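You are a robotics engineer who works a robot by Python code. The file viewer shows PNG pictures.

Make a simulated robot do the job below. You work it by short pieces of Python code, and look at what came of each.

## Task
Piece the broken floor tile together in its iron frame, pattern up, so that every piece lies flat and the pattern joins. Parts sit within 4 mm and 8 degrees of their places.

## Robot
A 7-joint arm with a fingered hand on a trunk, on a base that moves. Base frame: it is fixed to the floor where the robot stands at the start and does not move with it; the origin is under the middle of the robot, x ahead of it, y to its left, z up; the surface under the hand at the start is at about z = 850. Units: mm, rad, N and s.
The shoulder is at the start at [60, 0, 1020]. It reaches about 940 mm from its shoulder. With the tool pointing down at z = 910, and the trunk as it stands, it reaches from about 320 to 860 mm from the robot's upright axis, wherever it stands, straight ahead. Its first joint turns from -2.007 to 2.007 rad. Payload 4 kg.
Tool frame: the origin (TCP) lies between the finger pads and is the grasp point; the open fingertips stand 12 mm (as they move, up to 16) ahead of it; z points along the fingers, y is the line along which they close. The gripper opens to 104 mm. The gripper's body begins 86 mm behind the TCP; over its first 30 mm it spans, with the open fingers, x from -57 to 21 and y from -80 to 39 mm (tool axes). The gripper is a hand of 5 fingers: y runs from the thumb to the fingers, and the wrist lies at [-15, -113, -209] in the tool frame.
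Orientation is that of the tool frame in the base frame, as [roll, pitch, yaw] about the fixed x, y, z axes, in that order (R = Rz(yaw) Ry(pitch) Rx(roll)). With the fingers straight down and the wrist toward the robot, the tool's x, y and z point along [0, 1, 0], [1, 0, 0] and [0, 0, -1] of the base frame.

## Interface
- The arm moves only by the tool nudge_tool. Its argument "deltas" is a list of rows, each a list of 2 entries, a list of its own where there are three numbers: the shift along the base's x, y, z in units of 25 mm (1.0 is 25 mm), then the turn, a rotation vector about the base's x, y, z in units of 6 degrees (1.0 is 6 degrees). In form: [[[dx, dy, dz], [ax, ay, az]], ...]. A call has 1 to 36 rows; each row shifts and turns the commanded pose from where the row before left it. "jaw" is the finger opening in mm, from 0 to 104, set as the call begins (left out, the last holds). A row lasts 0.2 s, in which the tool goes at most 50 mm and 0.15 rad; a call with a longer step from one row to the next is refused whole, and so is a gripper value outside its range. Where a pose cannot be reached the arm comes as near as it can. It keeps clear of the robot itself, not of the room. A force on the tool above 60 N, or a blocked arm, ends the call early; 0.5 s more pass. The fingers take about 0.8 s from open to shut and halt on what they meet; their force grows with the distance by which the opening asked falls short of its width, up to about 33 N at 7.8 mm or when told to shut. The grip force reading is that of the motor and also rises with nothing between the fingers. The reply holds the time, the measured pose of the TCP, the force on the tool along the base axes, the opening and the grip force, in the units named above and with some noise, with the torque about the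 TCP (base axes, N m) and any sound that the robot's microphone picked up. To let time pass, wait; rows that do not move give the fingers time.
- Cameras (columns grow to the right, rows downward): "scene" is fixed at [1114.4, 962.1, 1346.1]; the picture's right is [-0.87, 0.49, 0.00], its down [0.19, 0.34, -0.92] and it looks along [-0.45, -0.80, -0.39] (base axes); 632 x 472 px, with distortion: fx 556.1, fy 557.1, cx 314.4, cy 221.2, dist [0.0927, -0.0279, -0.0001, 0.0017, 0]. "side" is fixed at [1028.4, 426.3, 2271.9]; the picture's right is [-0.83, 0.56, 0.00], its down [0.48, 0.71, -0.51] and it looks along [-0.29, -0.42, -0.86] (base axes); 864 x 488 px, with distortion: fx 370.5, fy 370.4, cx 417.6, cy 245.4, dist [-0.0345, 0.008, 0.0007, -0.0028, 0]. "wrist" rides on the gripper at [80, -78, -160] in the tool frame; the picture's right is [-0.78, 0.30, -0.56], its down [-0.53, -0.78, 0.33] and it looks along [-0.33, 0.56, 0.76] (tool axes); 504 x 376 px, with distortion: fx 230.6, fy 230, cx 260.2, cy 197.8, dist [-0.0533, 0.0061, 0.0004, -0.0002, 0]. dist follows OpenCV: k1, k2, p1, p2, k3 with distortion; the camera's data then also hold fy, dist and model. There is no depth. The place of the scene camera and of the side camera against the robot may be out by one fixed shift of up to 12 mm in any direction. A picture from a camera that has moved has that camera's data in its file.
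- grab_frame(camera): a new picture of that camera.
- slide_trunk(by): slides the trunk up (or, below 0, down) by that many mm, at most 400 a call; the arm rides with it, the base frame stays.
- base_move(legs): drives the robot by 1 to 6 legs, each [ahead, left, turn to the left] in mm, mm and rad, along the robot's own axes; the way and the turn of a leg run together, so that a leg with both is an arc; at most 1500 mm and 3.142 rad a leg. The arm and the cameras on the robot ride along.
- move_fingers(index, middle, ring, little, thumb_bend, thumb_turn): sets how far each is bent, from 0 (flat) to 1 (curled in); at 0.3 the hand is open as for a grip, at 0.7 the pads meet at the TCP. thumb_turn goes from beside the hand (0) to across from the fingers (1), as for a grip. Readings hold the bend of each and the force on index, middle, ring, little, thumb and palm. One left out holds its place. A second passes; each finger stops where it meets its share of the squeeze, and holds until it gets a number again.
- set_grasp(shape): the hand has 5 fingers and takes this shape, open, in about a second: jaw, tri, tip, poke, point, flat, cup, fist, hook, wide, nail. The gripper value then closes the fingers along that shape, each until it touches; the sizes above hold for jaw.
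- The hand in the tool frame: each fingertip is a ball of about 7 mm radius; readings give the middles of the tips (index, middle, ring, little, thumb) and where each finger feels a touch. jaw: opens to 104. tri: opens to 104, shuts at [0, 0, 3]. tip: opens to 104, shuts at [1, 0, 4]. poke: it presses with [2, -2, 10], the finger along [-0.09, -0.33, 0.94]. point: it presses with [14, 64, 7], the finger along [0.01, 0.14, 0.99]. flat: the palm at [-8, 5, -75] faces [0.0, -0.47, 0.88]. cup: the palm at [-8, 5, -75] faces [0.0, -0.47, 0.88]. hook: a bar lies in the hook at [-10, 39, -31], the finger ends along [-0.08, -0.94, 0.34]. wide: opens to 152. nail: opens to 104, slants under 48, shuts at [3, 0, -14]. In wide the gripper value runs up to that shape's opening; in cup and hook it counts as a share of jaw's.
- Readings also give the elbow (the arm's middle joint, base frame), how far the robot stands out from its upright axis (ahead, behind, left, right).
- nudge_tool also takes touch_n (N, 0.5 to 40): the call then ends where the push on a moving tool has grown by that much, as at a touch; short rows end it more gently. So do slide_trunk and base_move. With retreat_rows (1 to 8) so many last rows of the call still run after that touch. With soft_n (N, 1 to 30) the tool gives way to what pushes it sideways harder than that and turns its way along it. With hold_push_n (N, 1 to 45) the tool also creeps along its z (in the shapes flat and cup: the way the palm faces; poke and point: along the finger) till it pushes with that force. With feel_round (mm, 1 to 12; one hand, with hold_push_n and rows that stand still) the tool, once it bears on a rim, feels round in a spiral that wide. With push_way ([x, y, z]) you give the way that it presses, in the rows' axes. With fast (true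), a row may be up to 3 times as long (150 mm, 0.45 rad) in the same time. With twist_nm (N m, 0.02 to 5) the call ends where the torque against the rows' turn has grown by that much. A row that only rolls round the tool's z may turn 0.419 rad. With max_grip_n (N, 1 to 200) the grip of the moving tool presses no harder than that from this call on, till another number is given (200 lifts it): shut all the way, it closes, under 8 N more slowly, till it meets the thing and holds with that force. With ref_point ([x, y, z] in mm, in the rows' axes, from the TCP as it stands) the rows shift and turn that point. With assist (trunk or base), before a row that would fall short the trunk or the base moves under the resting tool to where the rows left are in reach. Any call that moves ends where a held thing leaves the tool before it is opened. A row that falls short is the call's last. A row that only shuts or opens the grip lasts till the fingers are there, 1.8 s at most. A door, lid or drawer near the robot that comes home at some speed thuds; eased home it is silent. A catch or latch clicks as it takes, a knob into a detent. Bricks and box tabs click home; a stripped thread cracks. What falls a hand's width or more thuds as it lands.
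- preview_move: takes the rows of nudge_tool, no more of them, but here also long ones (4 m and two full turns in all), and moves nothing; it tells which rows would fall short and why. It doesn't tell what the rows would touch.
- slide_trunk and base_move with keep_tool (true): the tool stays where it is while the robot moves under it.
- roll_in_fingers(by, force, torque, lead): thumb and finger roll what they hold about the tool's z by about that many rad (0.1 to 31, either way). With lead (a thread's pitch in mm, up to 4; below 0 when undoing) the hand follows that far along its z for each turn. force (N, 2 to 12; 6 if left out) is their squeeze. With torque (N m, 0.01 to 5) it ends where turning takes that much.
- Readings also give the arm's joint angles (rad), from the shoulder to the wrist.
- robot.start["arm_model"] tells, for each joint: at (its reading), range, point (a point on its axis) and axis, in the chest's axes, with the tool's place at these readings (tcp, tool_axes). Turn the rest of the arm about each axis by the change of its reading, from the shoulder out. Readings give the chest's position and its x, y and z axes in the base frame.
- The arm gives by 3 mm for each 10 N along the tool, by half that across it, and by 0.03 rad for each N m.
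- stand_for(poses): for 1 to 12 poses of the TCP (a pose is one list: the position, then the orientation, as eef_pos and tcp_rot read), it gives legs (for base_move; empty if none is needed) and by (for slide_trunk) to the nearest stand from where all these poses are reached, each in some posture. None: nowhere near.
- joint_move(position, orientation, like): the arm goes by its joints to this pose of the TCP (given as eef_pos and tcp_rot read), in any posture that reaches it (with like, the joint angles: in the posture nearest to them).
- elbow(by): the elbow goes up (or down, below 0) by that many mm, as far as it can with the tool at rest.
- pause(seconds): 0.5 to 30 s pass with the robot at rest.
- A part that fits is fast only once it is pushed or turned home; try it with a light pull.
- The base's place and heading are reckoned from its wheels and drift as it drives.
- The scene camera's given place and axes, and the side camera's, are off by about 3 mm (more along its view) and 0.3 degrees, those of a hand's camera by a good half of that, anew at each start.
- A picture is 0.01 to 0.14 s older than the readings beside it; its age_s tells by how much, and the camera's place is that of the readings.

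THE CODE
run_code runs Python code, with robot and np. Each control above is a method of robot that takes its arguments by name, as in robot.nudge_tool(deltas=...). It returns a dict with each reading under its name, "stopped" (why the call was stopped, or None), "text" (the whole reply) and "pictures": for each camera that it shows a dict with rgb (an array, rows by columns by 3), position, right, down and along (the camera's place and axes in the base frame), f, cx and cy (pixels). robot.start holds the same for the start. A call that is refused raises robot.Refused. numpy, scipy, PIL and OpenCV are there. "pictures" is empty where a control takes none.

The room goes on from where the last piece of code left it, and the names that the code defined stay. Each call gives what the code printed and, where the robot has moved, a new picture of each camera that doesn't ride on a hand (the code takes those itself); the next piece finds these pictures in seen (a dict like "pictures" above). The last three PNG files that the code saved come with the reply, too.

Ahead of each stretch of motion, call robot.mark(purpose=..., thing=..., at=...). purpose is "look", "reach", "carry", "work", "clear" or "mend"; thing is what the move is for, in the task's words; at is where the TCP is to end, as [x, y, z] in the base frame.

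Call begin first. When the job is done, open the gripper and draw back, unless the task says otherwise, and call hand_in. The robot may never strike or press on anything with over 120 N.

Request:
begin()

```text
The code runs in /workdir/runs/start0.
time: 0.0
eef_pos: [496.3, -141.4, 1124.7]
tcp_rot: [3.141, 0.0, 1.572]
contact_force: [0.3, -0.1, 0.3]
torque: [0.02, 0.01, 0.04]
finger_gap: 103.7
grasp_force: 0.1
shape: jaw
bend: [0.3, 0.3, 0.3, 0.3, 0.3, 0.97]
finger forces: [0.1, 0.0, 0.0, 0.0, 0.0, 0.0]
fingertips: [[6.6, 58.2, 3.5], [-11.3, 59.1, 4.0], [-27.8, 58.9, -0.6], [-43.1, 57.0, -18.4], [-0.4, -59.4, 1.4]]
joint angles: [0.764, 0.03, 0.321, 1.648, 0.326, 0.895, -0.576]
elbow: [65.9, -6.1, 1369.2]
trunk travel left (down, up): [-600.0, 390.0]
robot x, y, heading: [-0.5, -4.3, 0.003]
stands out: [573.0, 276.0, 276.0, 276.0]
chest position: [2.0, 0.6, 1020.0]
chest axes: [[1.0, 0.0, -0.0008], [0.0, 1.0, -0.0003], [0.0008, 0.0003, 1.0]]
at 0 s; pictures: scene, side
```

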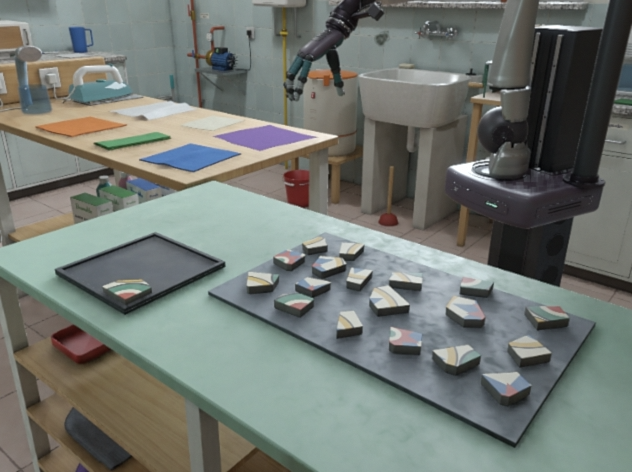

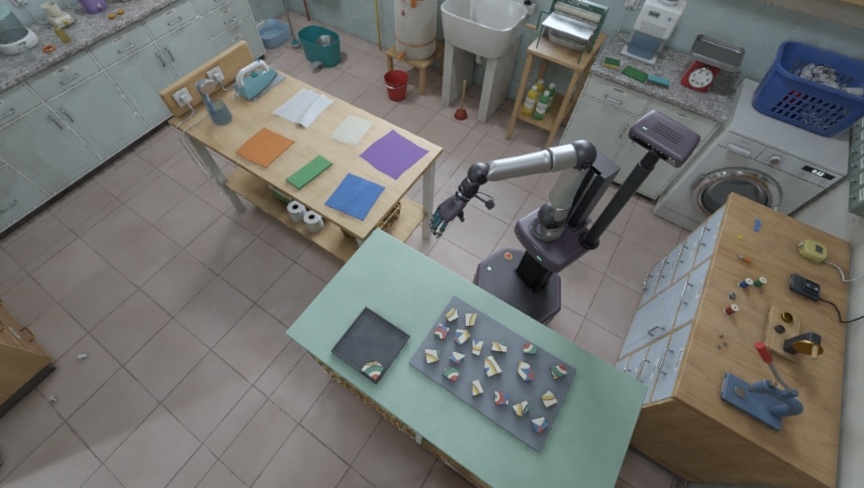

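```python
import cv2, os, json
from PIL import Image
print(os.getcwd())
print(robot.start.keys())
for k,v in robot.start.items():
    if k not in('pictures','text'): print(k, v)
for c in ['scene','side','wrist']:
    r=robot.grab_frame(camera=c)
    p=r['pictures'][c]
    print(c,{k:v for k,v in p.items() if k!='rgb'}, p['rgb'].shape)
    Image.fromarray(p['rgb']).save(f'{c}0.png')
im=Image.open('scene0.png').crop((30,210,632,460)); im=im.resize((im.width*3,im.height*3),Image.BICUBIC); im.save('z1.png')
im=Image.open('side0.png').crop((320,280,600,460)); im=im.resize((im.width*6,im.height*6),Image.BICUBIC); im.save('z2.png')
im=Image.open('wrist0.png'); im=im.resize((im.width*3,im.height*3),Image.BICUBIC); im.save('z3.png')
```

```text
/workdir/runs/start0
dict_keys(['stopped', 'text', 'time', 'eef_pos', 'tcp_rot', 'contact_force', 'torque', 'finger_gap', 'grasp_force', 'shape', 'bend', 'finger forces', 'fingertips', 'joint angles', 'elbow', 'trunk travel left (down, up)', 'robot x, y, heading', 'stands out', 'chest position', 'chest axes', 'pictures', 'arm_model'])
stopped None
time 0.0
eef_pos [496.3, -141.4, 1124.7]
tcp_rot [3.141, 0.0, 1.572]
contact_force [0.3, -0.1, 0.3]
torque [0.02, 0.01, 0.04]
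finger_gap 103.7
grasp_force 0.1
shape jaw
bend [0.3, 0.3, 0.3, 0.3, 0.3, 0.97]
finger forces [0.1, 0.0, 0.0, 0.0, 0.0, 0.0]
fingertips [[6.6, 58.2, 3.5], [-11.3, 59.1, 4.0], [-27.8, 58.9, -0.6], [-43.1, 57.0, -18.4], [-0.4, -59.4, 1.4]]
joint angles [0.764, 0.03, 0.321, 1.648, 0.326, 0.895, -0.576]
elbow [65.9, -6.1, 1369.2]
trunk travel left (down, up) [-600.0, 390.0]
robot x, y, heading [-0.5, -4.3, 0.003]
stands out [573.0, 276.0, 276.0, 276.0]
chest position [2.0, 0.6, 1020.0]
chest axes [[1.0, 0.0, -0.0008], [0.0, 1.0, -0.0003], [0.0008, 0.0003, 1.0]]
arm_model {'at': [0.76445, 0.0295, 0.32201, 1.64811, 0.32673, 0.89553, -0.57596], 'range': [[-1.95477, 1.95477], [-0.31416, 2.70526], [-2.56563, 2.56563], [0.03491, 2.6529], [-2.86234, 2.86234], [-2.00713, 2.00713], [-3.00197, 3.00197]], 'point': [[59.3, -0.3, -99.8], [59.2, -0.3, 0.2], [61.3, -2.5, 105.1], [66.4, -7.5, 350.0], [167.1, -55.2, 338.3], [381.1, -156.3, 313.4], [423.2, -156.3, 257.6]], 'axis': [[0.0008, 0.0003, -1.0], [0.6921, 0.7218, 0.0008], [0.0205, -0.0207, 0.9996], [0.4283, 0.9036, 0.01], [0.8991, -0.425, -0.1045], [0.4346, 0.8385, 0.3287], [0.6027, 0.0004, -0.798]], 'slides': [False, False, False, False, False, False, False], 'tcp': [494.7, -141.2, 104.3], 'tool_axes': [[-0.0001, 1.0, 0.0005], [1.0, 0.0001, 0.0011], [0.0011, 0.0005, -1.0]]}
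scene {'position': array([1114.4,  962.1, 1346.1]), 'right': array([-0.8735,  0.4869,  0.    ]), 'down': array([ 0.1892,  0.3394, -0.9214]), 'along': array([-0.4486, -0.8048, -0.3886]), 'f': 556.1, 'cx': 314.4, 'cy': 221.2, 'fy': 557.1, 'dist': array([ 0.0927, -0.0279, -0.0001,  0.0017,  0.    ]), 'model': 'radial', 'age_s': 0.087} (472, 632, 3)
side {'position': array([1028.4,  426.3, 2271.9]), 'right': array([-0.826 ,  0.5637,  0.    ]), 'down': array([ 0.4845,  0.7098, -0.5113]), 'along': array([-0.2882, -0.4223, -0.8594]), 'f': 370.5, 'cx': 417.6, 'cy': 245.4, 'fy': 370.4, 'dist': array([-0.0345,  0.008 ,  0.0007, -0.0028,  0.    ]), 'model': 'radial', 'age_s': 0.069} (488, 864, 3)
wrist {'position': array([ 417.9,  -62. , 1284.2]), 'right': array([ 0.2957, -0.7763,  0.5566]), 'down': array([-0.7769, -0.5344, -0.3327]), 'along': array([ 0.5558, -0.334 , -0.7613]), 'f': 230.6, 'cx': 260.2, 'cy': 197.8, 'fy': 230.0, 'dist': array([-0.0533,  0.0061,  0.0004, -0.0002,  0.    ]), 'model': 'radial', 'age_s': 0.018} (376, 504, 3)
at 0 s; pictures: z1.png, z2.png, z3.png
```

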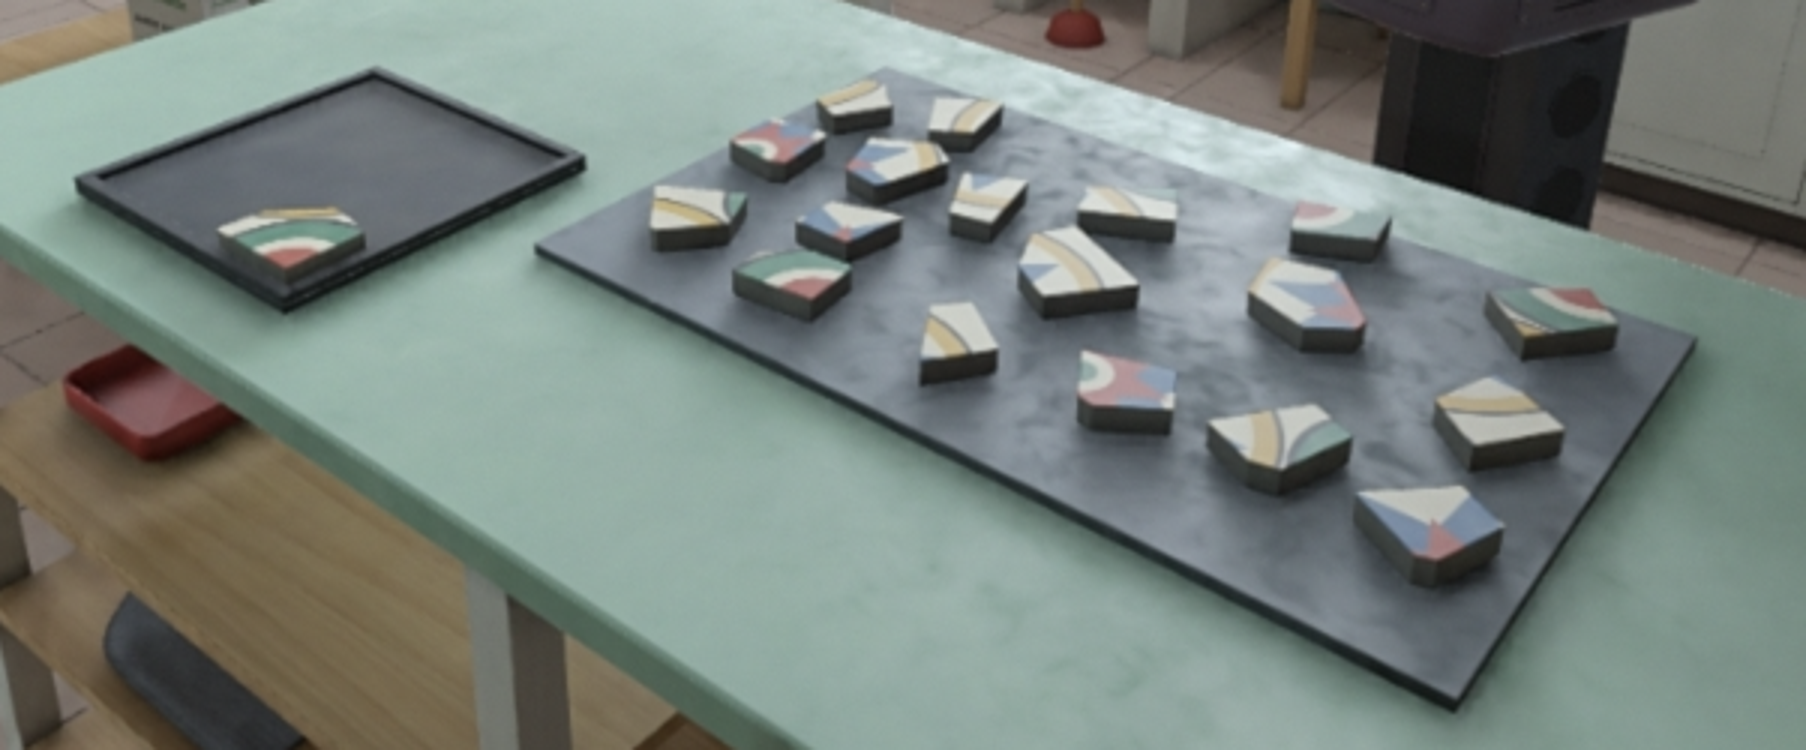

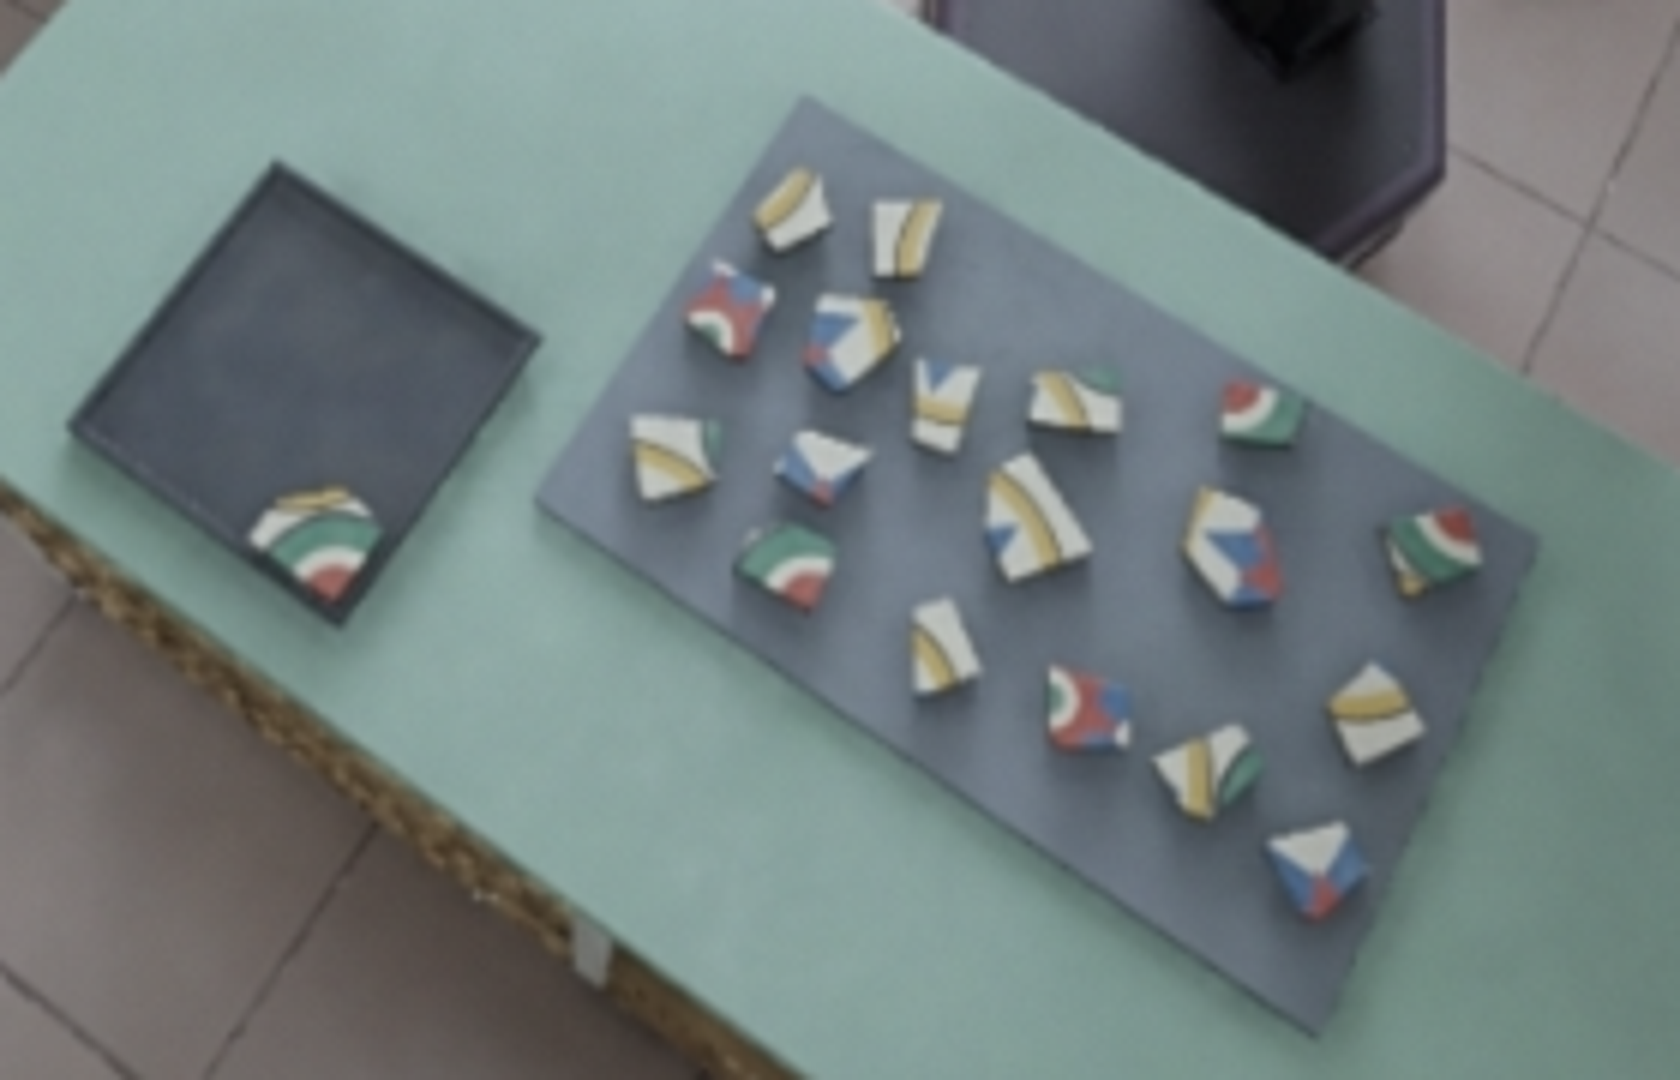

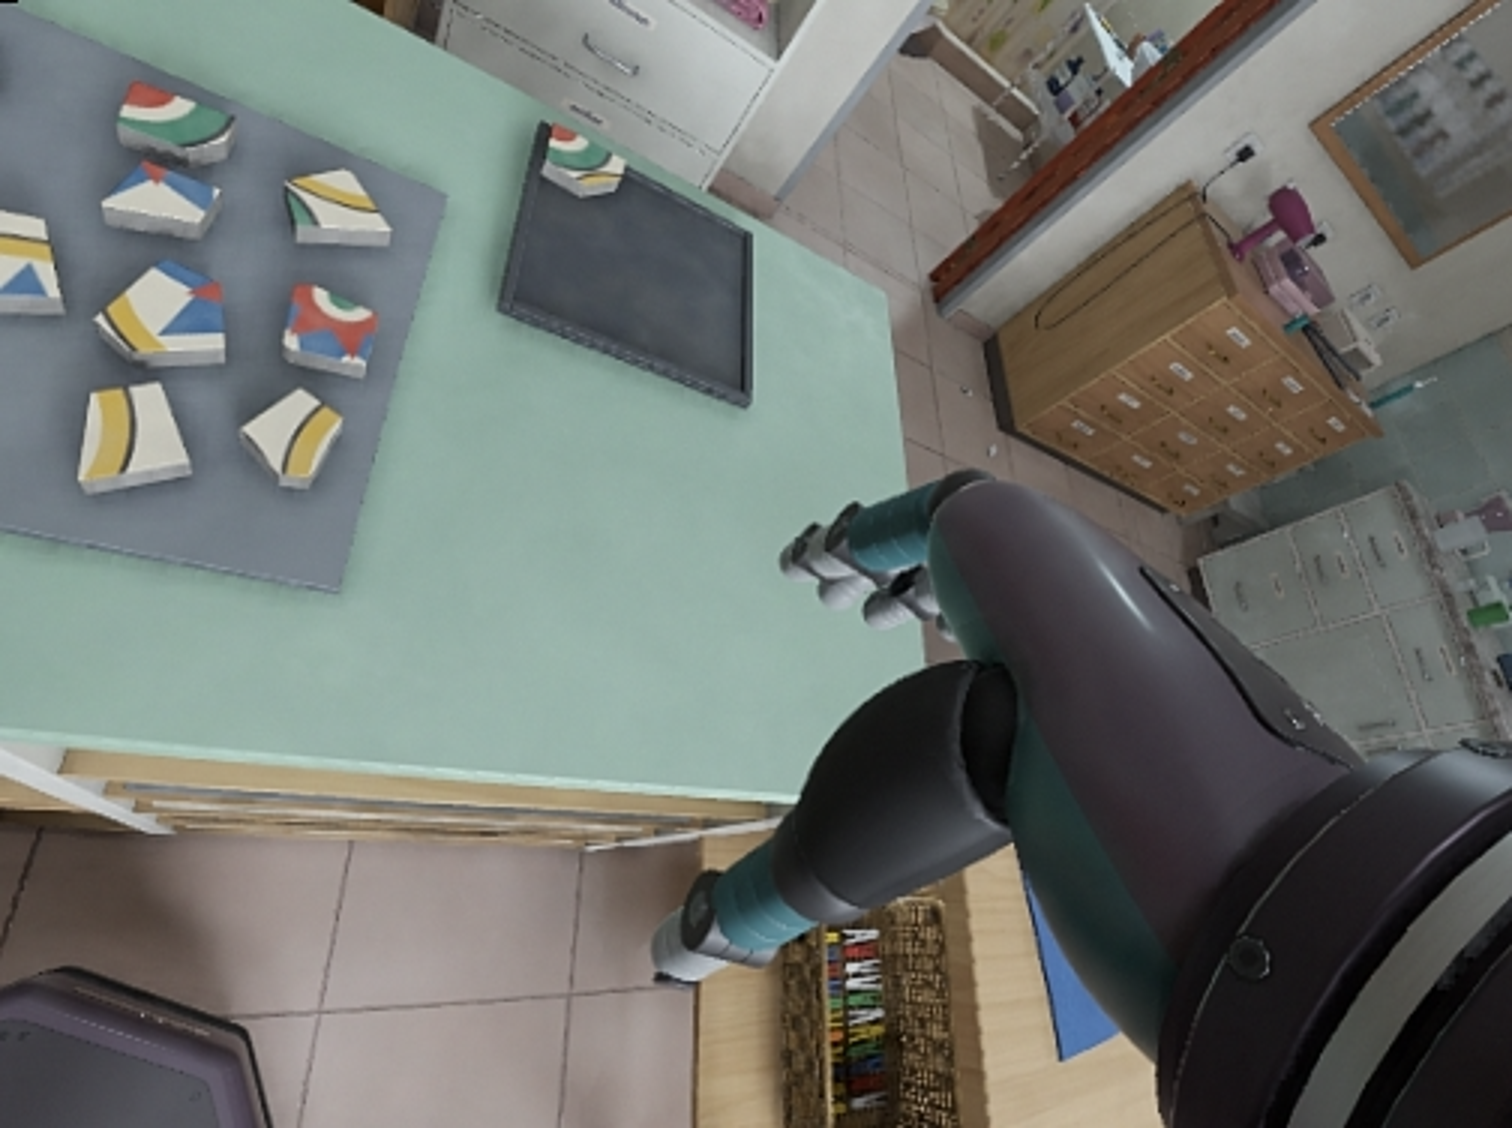

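```python
from scipy.spatial.transform import Rotation as Rot
from scipy.optimize import least_squares
def grab(c,n=6):
    acc=None; ps=[]
    for i in range(n):
        p=robot.grab_frame(camera=c)['pictures'][c]
        ps.append(p)
    q=dict(ps[-1]); q['rgb']=np.mean([p['rgb'].astype(np.float32) for p in ps],0)
    for k in ['position','right','down','along']:
        q[k]=np.mean([np.array(p[k],float) for p in ps],0)
    q['sd']=np.std([np.array(p['position'],float) for p in ps],0)
    return q
def camR(p):
    R=np.array([p['right'],p['down'],p['along']],float)
    u,s,vt=np.linalg.svd(R); return u@vt
def proj(p,X):
    X=np.asarray(X,float); sh=X.shape[:-1]
    Y=(X.reshape(-1,3)-p['position'])@camR(p).T
    z=np.maximum(Y[:,2],1e-3); x=Y[:,0]/z; y=Y[:,1]/z
    k1,k2,p1,p2,k3=p['dist']; r2=x*x+y*y
    rad=1+k1*r2+k2*r2*r2+k3*r2**3
    xd=x*rad+2*p1*x*y+p2*(r2+2*x*x); yd=y*rad+p1*(r2+2*y*y)+2*p2*x*y
    uv=np.stack([p['f']*xd+p['cx'],p['fy']*yd+p['cy']],-1)
    uv[(r2>3.2)|(Y[:,2]<=0)]=-1000
    return uv.reshape(sh+(2,))
def ray(p,uv):
    uv=np.asarray(uv,float).reshape(-1,1,2)
    K=np.array([[p['f'],0,p['cx']],[0,p['fy'],p['cy']],[0,0,1]])
    n=cv2.undistortPointsIter(uv,K,np.array(p['dist'],float),None,None,(3,50,1e-9)).reshape(-1,2)
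    d=np.c_[n,np.ones(len(n))]@camR(p)
    return d/np.linalg.norm(d,axis=1,keepdims=True)
def back(p,uv,z):
    d=ray(p,uv); t=(z-p['position'][2])/d[:,2]
    return p['position']+d*t[:,None]
def tri(obs):
    A=np.zeros((3,3));b=np.zeros(3)
    for p,uv in obs:
        d=ray(p,uv)[0]; M=np.eye(3)-np.outer(d,d); A+=M; b+=M@p['position']
    X=np.linalg.solve(A,b)
    return X,[np.round(proj(p,X)-uv,1) for p,uv in obs]
# top view: image up = +x, image left = +y
def rect(p,z,x0,x1,y0,y1,s=2.0):
    H=int((x1-x0)*s);W=int((y1-y0)*s)
    xs=x1-(np.arange(H)+.5)/s; ys=y1-(np.arange(W)+.5)/s
    X=np.stack([np.repeat(xs[:,None],W,1),np.repeat(ys[None],H,0),np.full((H,W),z)],-1)
    uv=proj(p,X).astype(np.float32)
    return cv2.remap(p['rgb'].astype(np.float32),uv[...,0],uv[...,1],cv2.INTER_CUBIC)
def save(a,n): Image.fromarray(np.clip(a,0,255).astype(np.uint8)).save(n)
S0=grab('scene',12); D0=grab('side',12); W0=grab('wrist',12)
print(W0['sd'],W0['position'])
sc=lambda u,v:(30+(u+.5)/3-.5,210+(v+.5)/3-.5)
sd=lambda u,v:(320+(u+.5)/6-.5,280+(v+.5)/6-.5)
wr=lambda u,v:((u+.5)/3-.5,(v+.5)/3-.5)
pts={'mat near-right':[(S0,sc(885,68)),(D0,sd(806,94)),(W0,wr(342,588))],
'mat far-right':[(S0,sc(535,247)),(D0,sd(535,497)),(W0,wr(447,196))],
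'mat far-left':[(S0,sc(1457,698)),(D0,sd(1320,1035))],
'mat near-left':[(S0,sc(1697,338)),(D0,sd(1542,538))],
'fr near-right':[(S0,sc(376,67)),(D0,sd(276,158)),(W0,wr(752,398))],
'fr near-left':[(S0,sc(585,156)),(D0,sd(543,339)),(W0,wr(497,303))],
'fr far-left':[(S0,sc(285,298)),(D0,sd(341,628)),(W0,wr(541,121))],
'fr far-right':[(S0,sc(76,180)),(D0,sd(66,427)),(W0,wr(753,232))],
'p10 redtip':[(S0,sc(846,232)),(D0,sd(822,485)),(W0,wr(156,181))],
}
for k,o in pts.items(): 
    X,e=tri(o); print(k,np.round(X,1),e)
for n,p in [('S',S0),('D',D0),('W',W0)]:
    save(rect(p,872,330,900,-300,620,1.8),f'r{n}.png')
```

```text
[5.68434189e-14 0.00000000e+00 2.27373675e-13] [ 417.9  -62.  1284.2]
mat near-right [560.7   8.7 852.8] [array([-1.3,  0.9]), array([ 0.1, -0.9]), array([-1.9, -0.9])]
mat far-right [865.8 131.  853. ] [array([-1.3,  1.3]), array([ 0.2, -0.9]), array([-0.7, -0.9])]
mat far-left [669.7 634.1 859.4] [array([-1. ,  0.1]), array([0.3, 0. ])]
mat near-left [364.2 513.2 855.8] [array([-0.5,  0.1]), array([0.2, 0. ])]
fr near-right [ 885.3 -150.8  862.9] [array([-1.8,  0.6]), array([ 0.7, -0.8]), array([-0.4, -0.4])]
fr near-left [804.5  50.8 858.9] [array([-1. ,  2.1]), array([ 0.6, -1.3]), array([ 0. , -1.5])]
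fr far-left [1005.3  130.3  860.1] [array([-2.1,  2.1]), array([ 0.5, -1.5]), array([-0.6, -1.2])]
fr far-right [1085.9  -71.2  861.4] [array([-2.4,  1.2]), array([ 0.7, -1.3]), array([-0.5, -0.6])]
p10 redtip [714.4 229.7 868.4] [array([-1.5,  2. ]), array([ 0.6, -1.1]), array([-0.4, -1.6])]
at 0 s; pictures: rS.png, rD.png, rW.png
```

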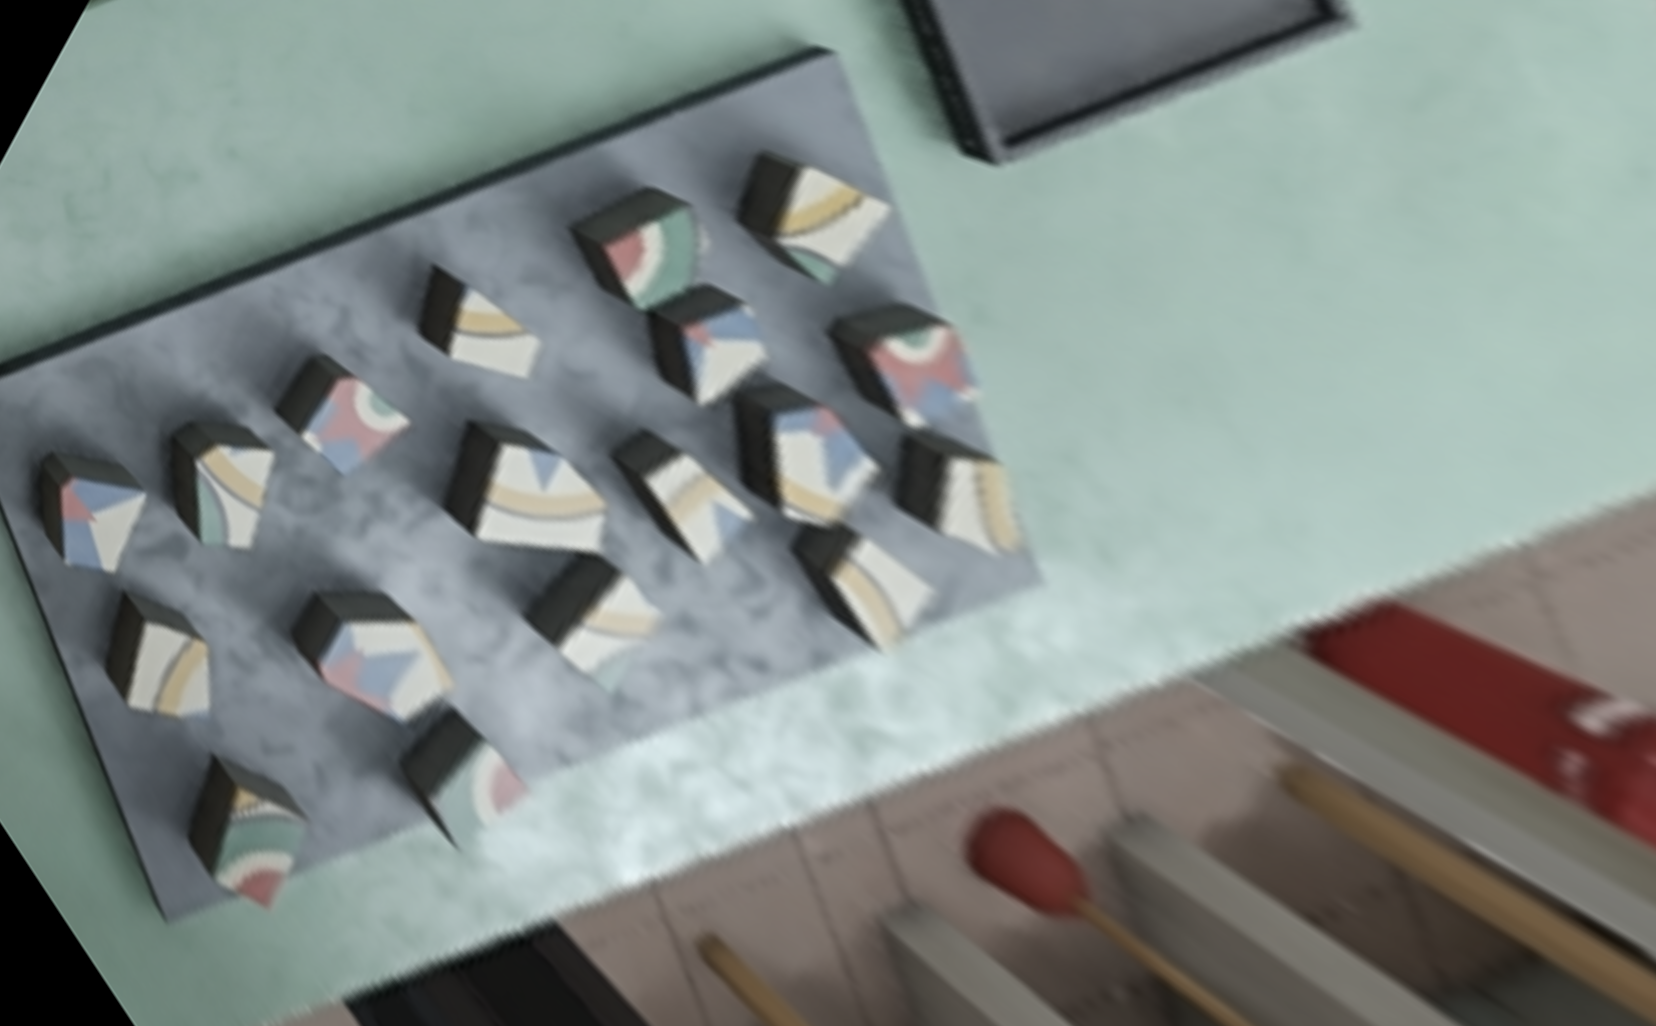

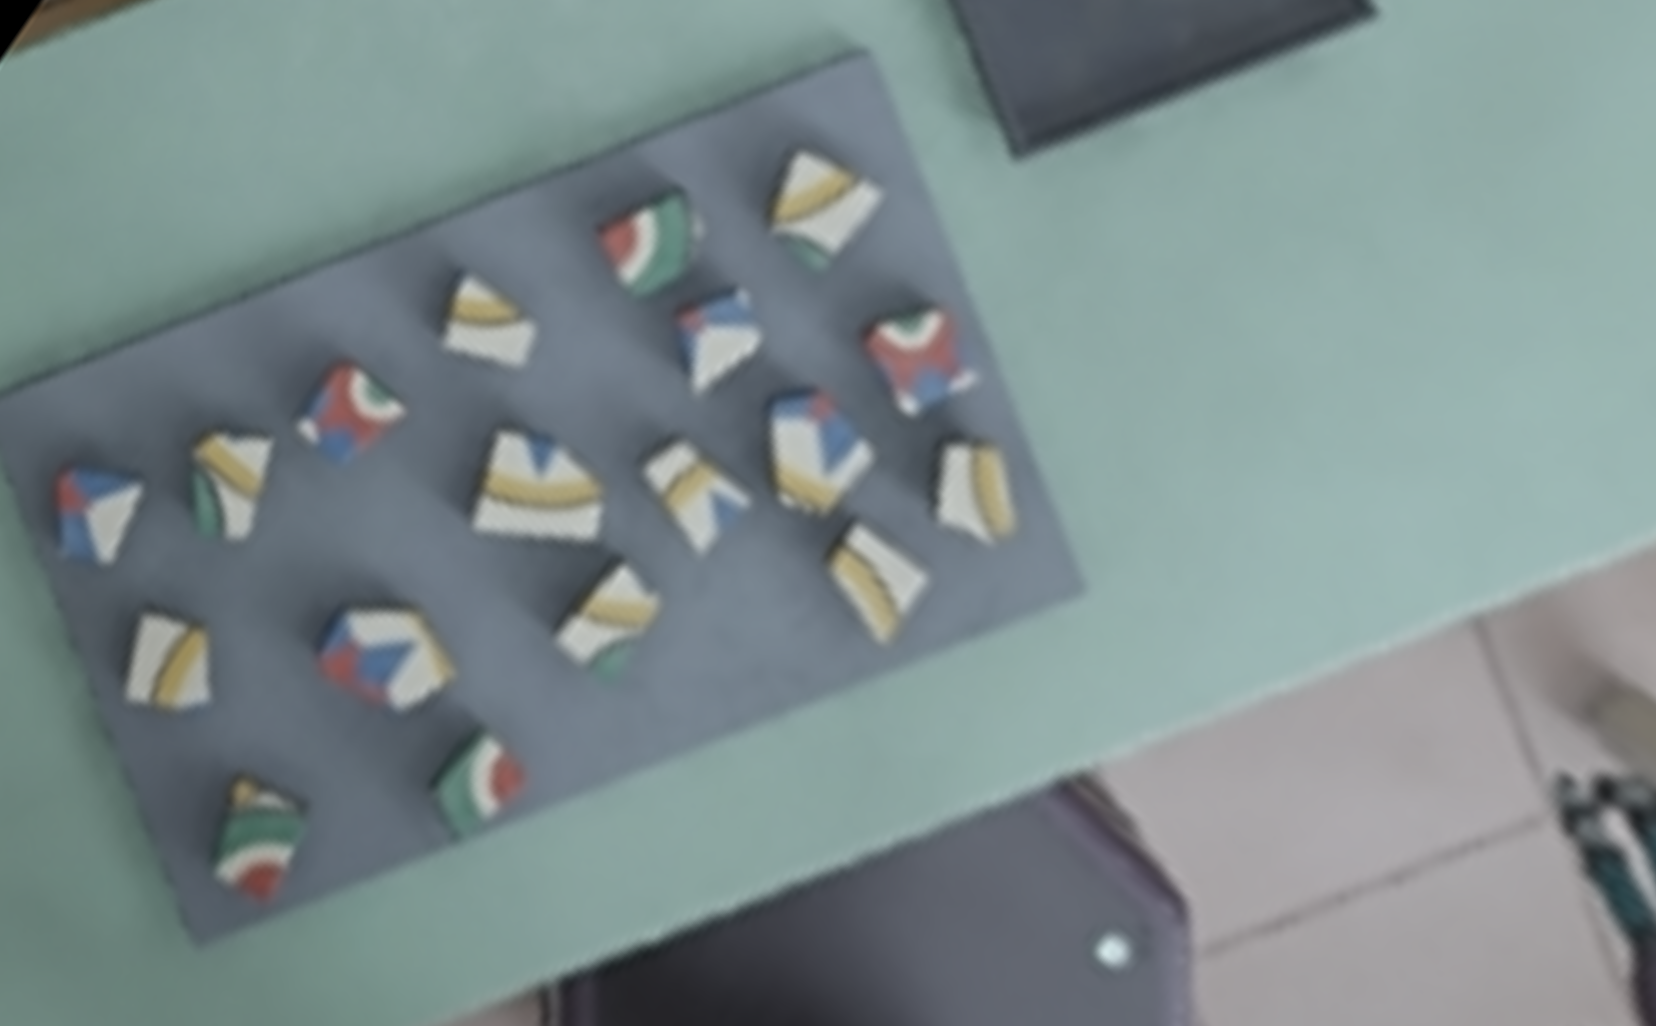

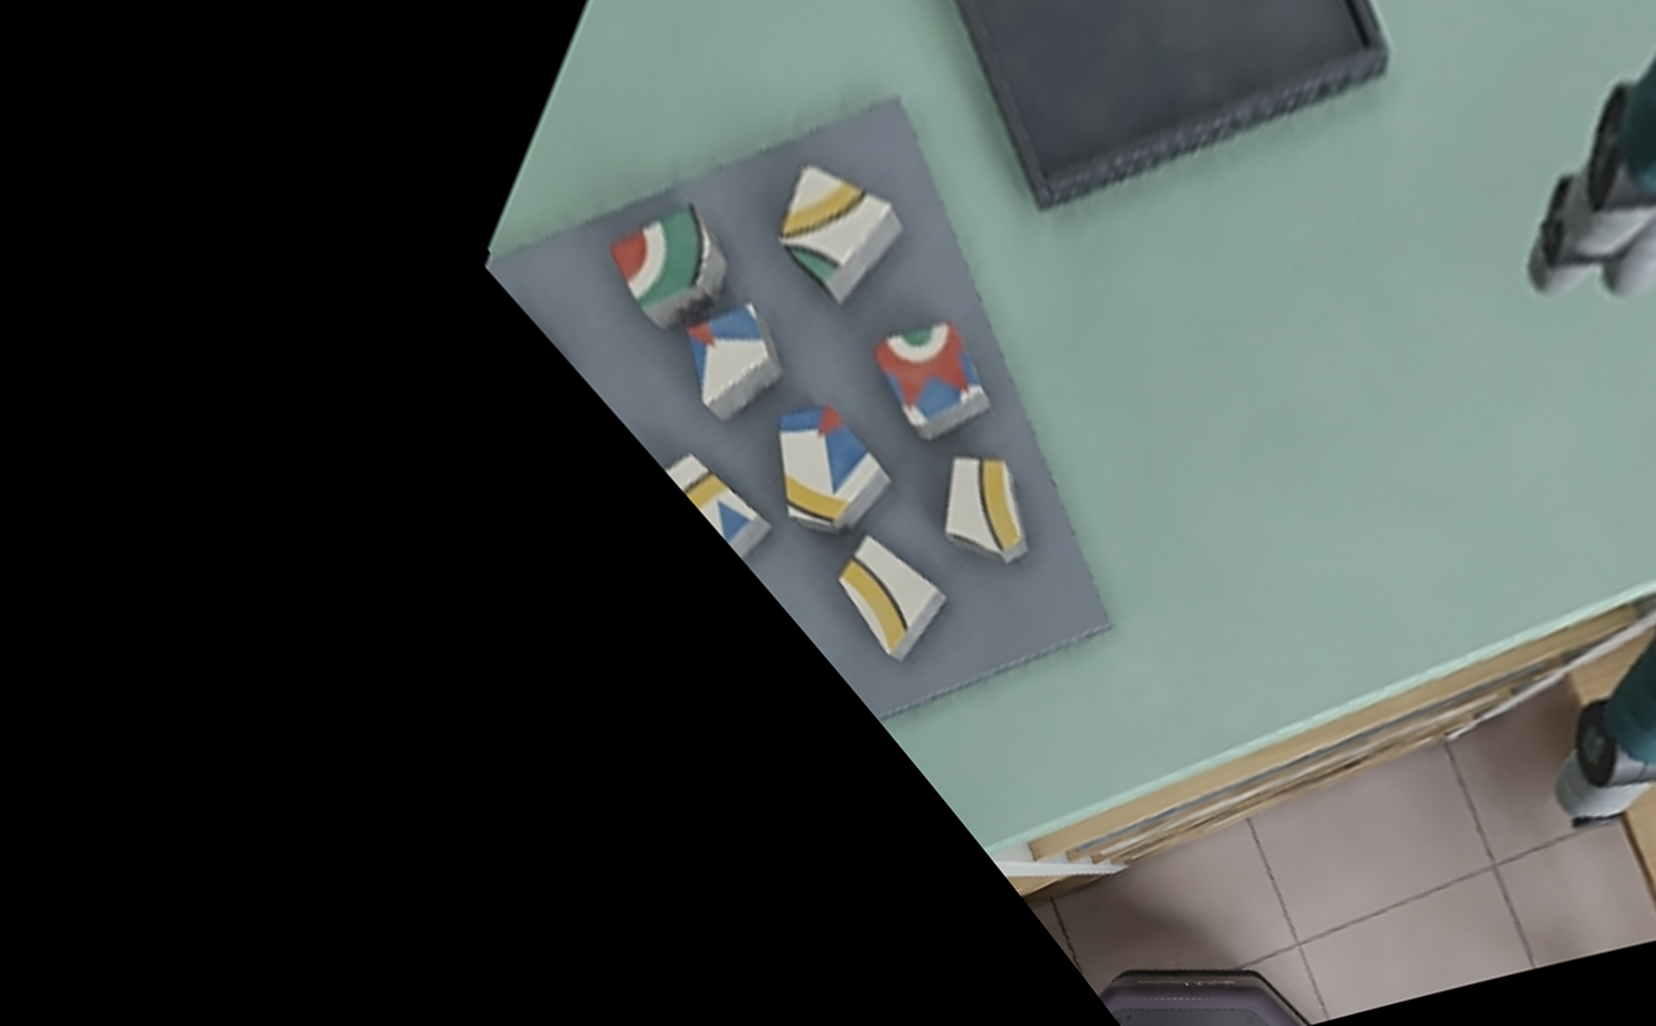

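```python
import time,datetime
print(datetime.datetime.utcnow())
# rough centres from rD (px) 
cD={1:(975,490),2:(878,582),3:(920,358),4:(818,452),5:(697,495),6:(610,618),7:(480,783),8:(262,838),9:(825,208),10:(720,338),11:(650,240),12:(540,490),13:(388,658),14:(490,322),15:(350,410),16:(230,482),17:(168,662),18:(97,512)}
C0={k:np.array([900-v/1.8,620-u/1.8]) for k,(u,v) in cD.items()}
C0[0]=back(D0,sd(318,540),870)[0][:2]
print({k:np.round(v) for k,v in C0.items()})
def crop(p,c,z,r=45,s=4): return rect(p,z,c[0]-r,c[0]+r,c[1]-r,c[1]+r,s)
def sheet(ims,nc,labels=None):
    h,w=ims[0].shape[:2]; nr=(len(ims)+nc-1)//nc
    o=np.zeros((nr*h,nc*w,3),np.uint8)
    for i,a in enumerate(ims):
        a=np.ascontiguousarray(np.clip(a,0,255).astype(np.uint8))
        if labels is not None: cv2.putText(a,str(labels[i]),(5,22),cv2.FONT_HERSHEY_SIMPLEX,0.7,(255,0,255),2)
        o[i//nc*h:(i//nc+1)*h,i%nc*w:(i%nc+1)*w]=a
    return o
ks=[0,1,2,3,4,5,9,10,11]
save(sheet([crop(W0,C0[k]+[-5,-5],870,48,4) for k in ks],5,ks),'a.png')
ks=list(range(19))
save(sheet([crop(S0,C0[k],872,48,3.5) for k in ks],5,ks),'b.png')
save(sheet([crop(D0,C0[k],872,48,3.5) for k in ks],5,ks),'c.png')
```

```text
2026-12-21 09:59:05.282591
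{1: array([628.,  78.]), 2: array([577., 132.]), 3: array([701., 109.]), 4: array([649., 166.]), 5: array([625., 233.]), 6: array([557., 281.]), 7: array([465., 353.]), 8: array([434., 474.]), 9: array([784., 162.]), 10: array([712., 220.]), 11: array([767., 259.]), 12: array([628., 320.]), 13: array([534., 404.]), 14: array([721., 348.]), 15: array([672., 426.]), 16: array([632., 492.]), 17: array([532., 527.]), 18: array([616., 566.]), 0: array([994.,  84.])}
Traceback (most recent call last):
  File "code3", line 21, in <module>
    save(sheet([crop(S0,C0[k],872,48,3.5) for k in ks],5,ks),'b.png')
         ~~~~~^^^^^^^^^^^^^^^^^^^^^^^^^^^^^^^^^^^^^^^^^^^^^^
  File "code3", line 16, in sheet
    o[i//nc*h:(i//nc+1)*h,i%nc*w:(i%nc+1)*w]=a
    ~^^^^^^^^^^^^^^^^^^^^^^^^^^^^^^^^^^^^^^^
ValueError: could not broadcast input array from shape (336,335,3) into shape (336,336,3)
at 0 s; pictures: a.png
```

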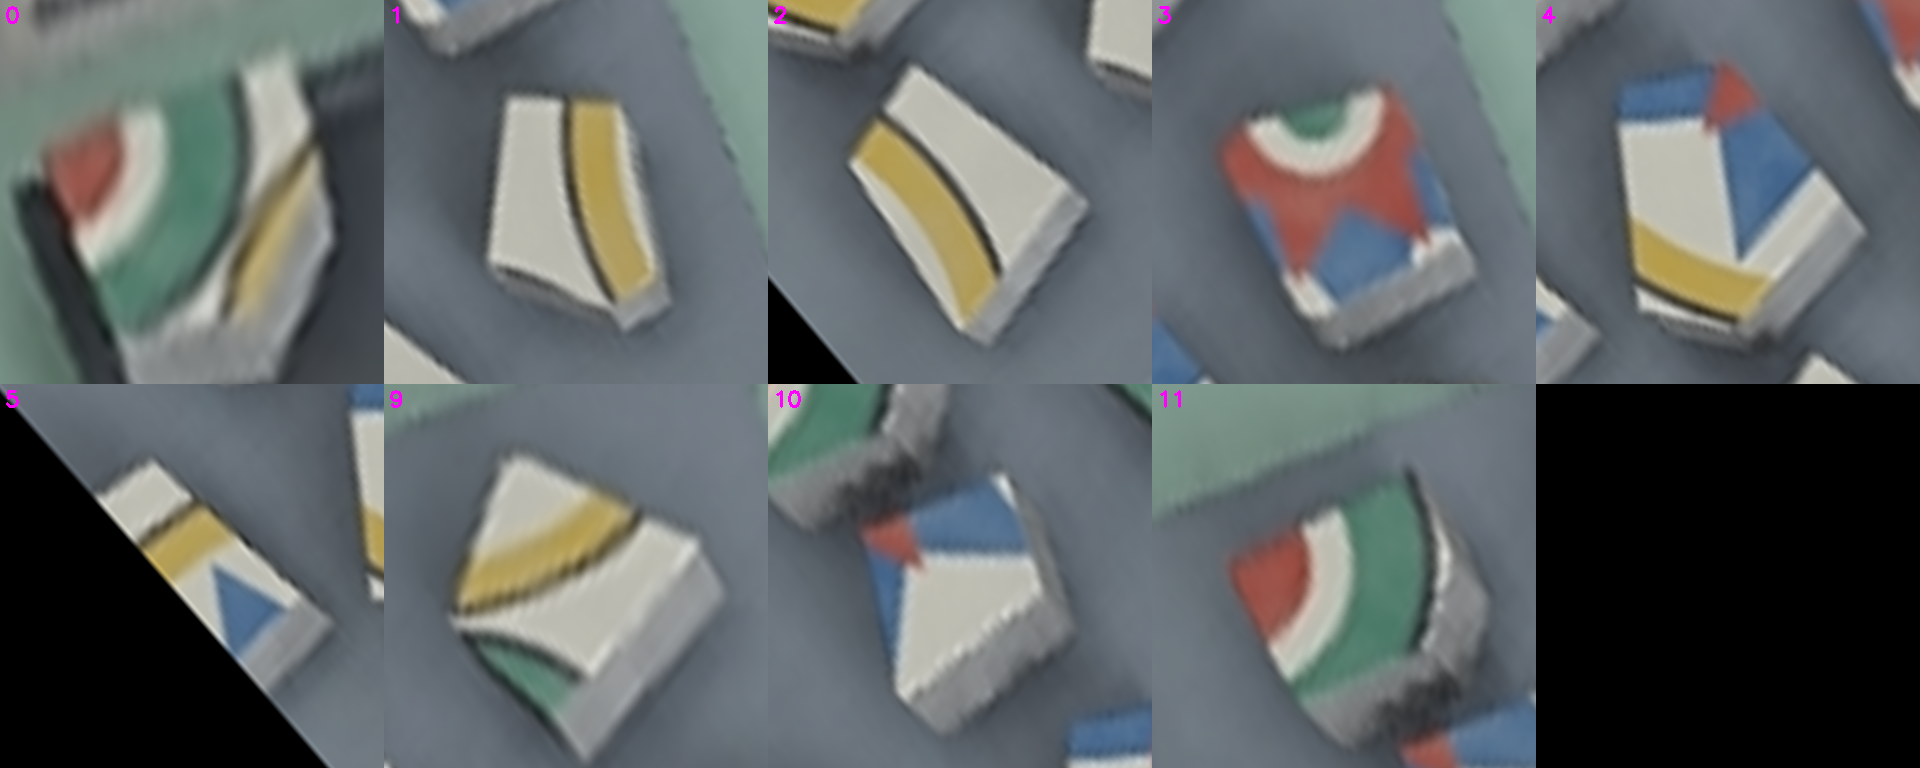

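```python
def rect(p,z,x0,x1,y0,y1,s=2.0):
    H=int(round((x1-x0)*s));W=int(round((y1-y0)*s))
    xs=x1-(np.arange(H)+.5)/s; ys=y1-(np.arange(W)+.5)/s
    X=np.stack([np.repeat(xs[:,None],W,1),np.repeat(ys[None],H,0),np.full((H,W),z)],-1)
    uv=proj(p,X).astype(np.float32)
    return cv2.remap(p['rgb'].astype(np.float32),uv[...,0],uv[...,1],cv2.INTER_CUBIC)
ks=list(range(19))
save(sheet([crop(S0,C0[k],872,48,3.5) for k in ks],5,ks),'b.png')
save(sheet([crop(D0,C0[k],872,48,3.5) for k in ks],5,ks),'c.png')
a=S0['rgb'][60:472,380:632]; save(cv2.resize(a,None,fx=3,fy=3,interpolation=cv2.INTER_CUBIC),'a.png')
```

```text
at 0 s; pictures: b.png, c.png, a.png
```

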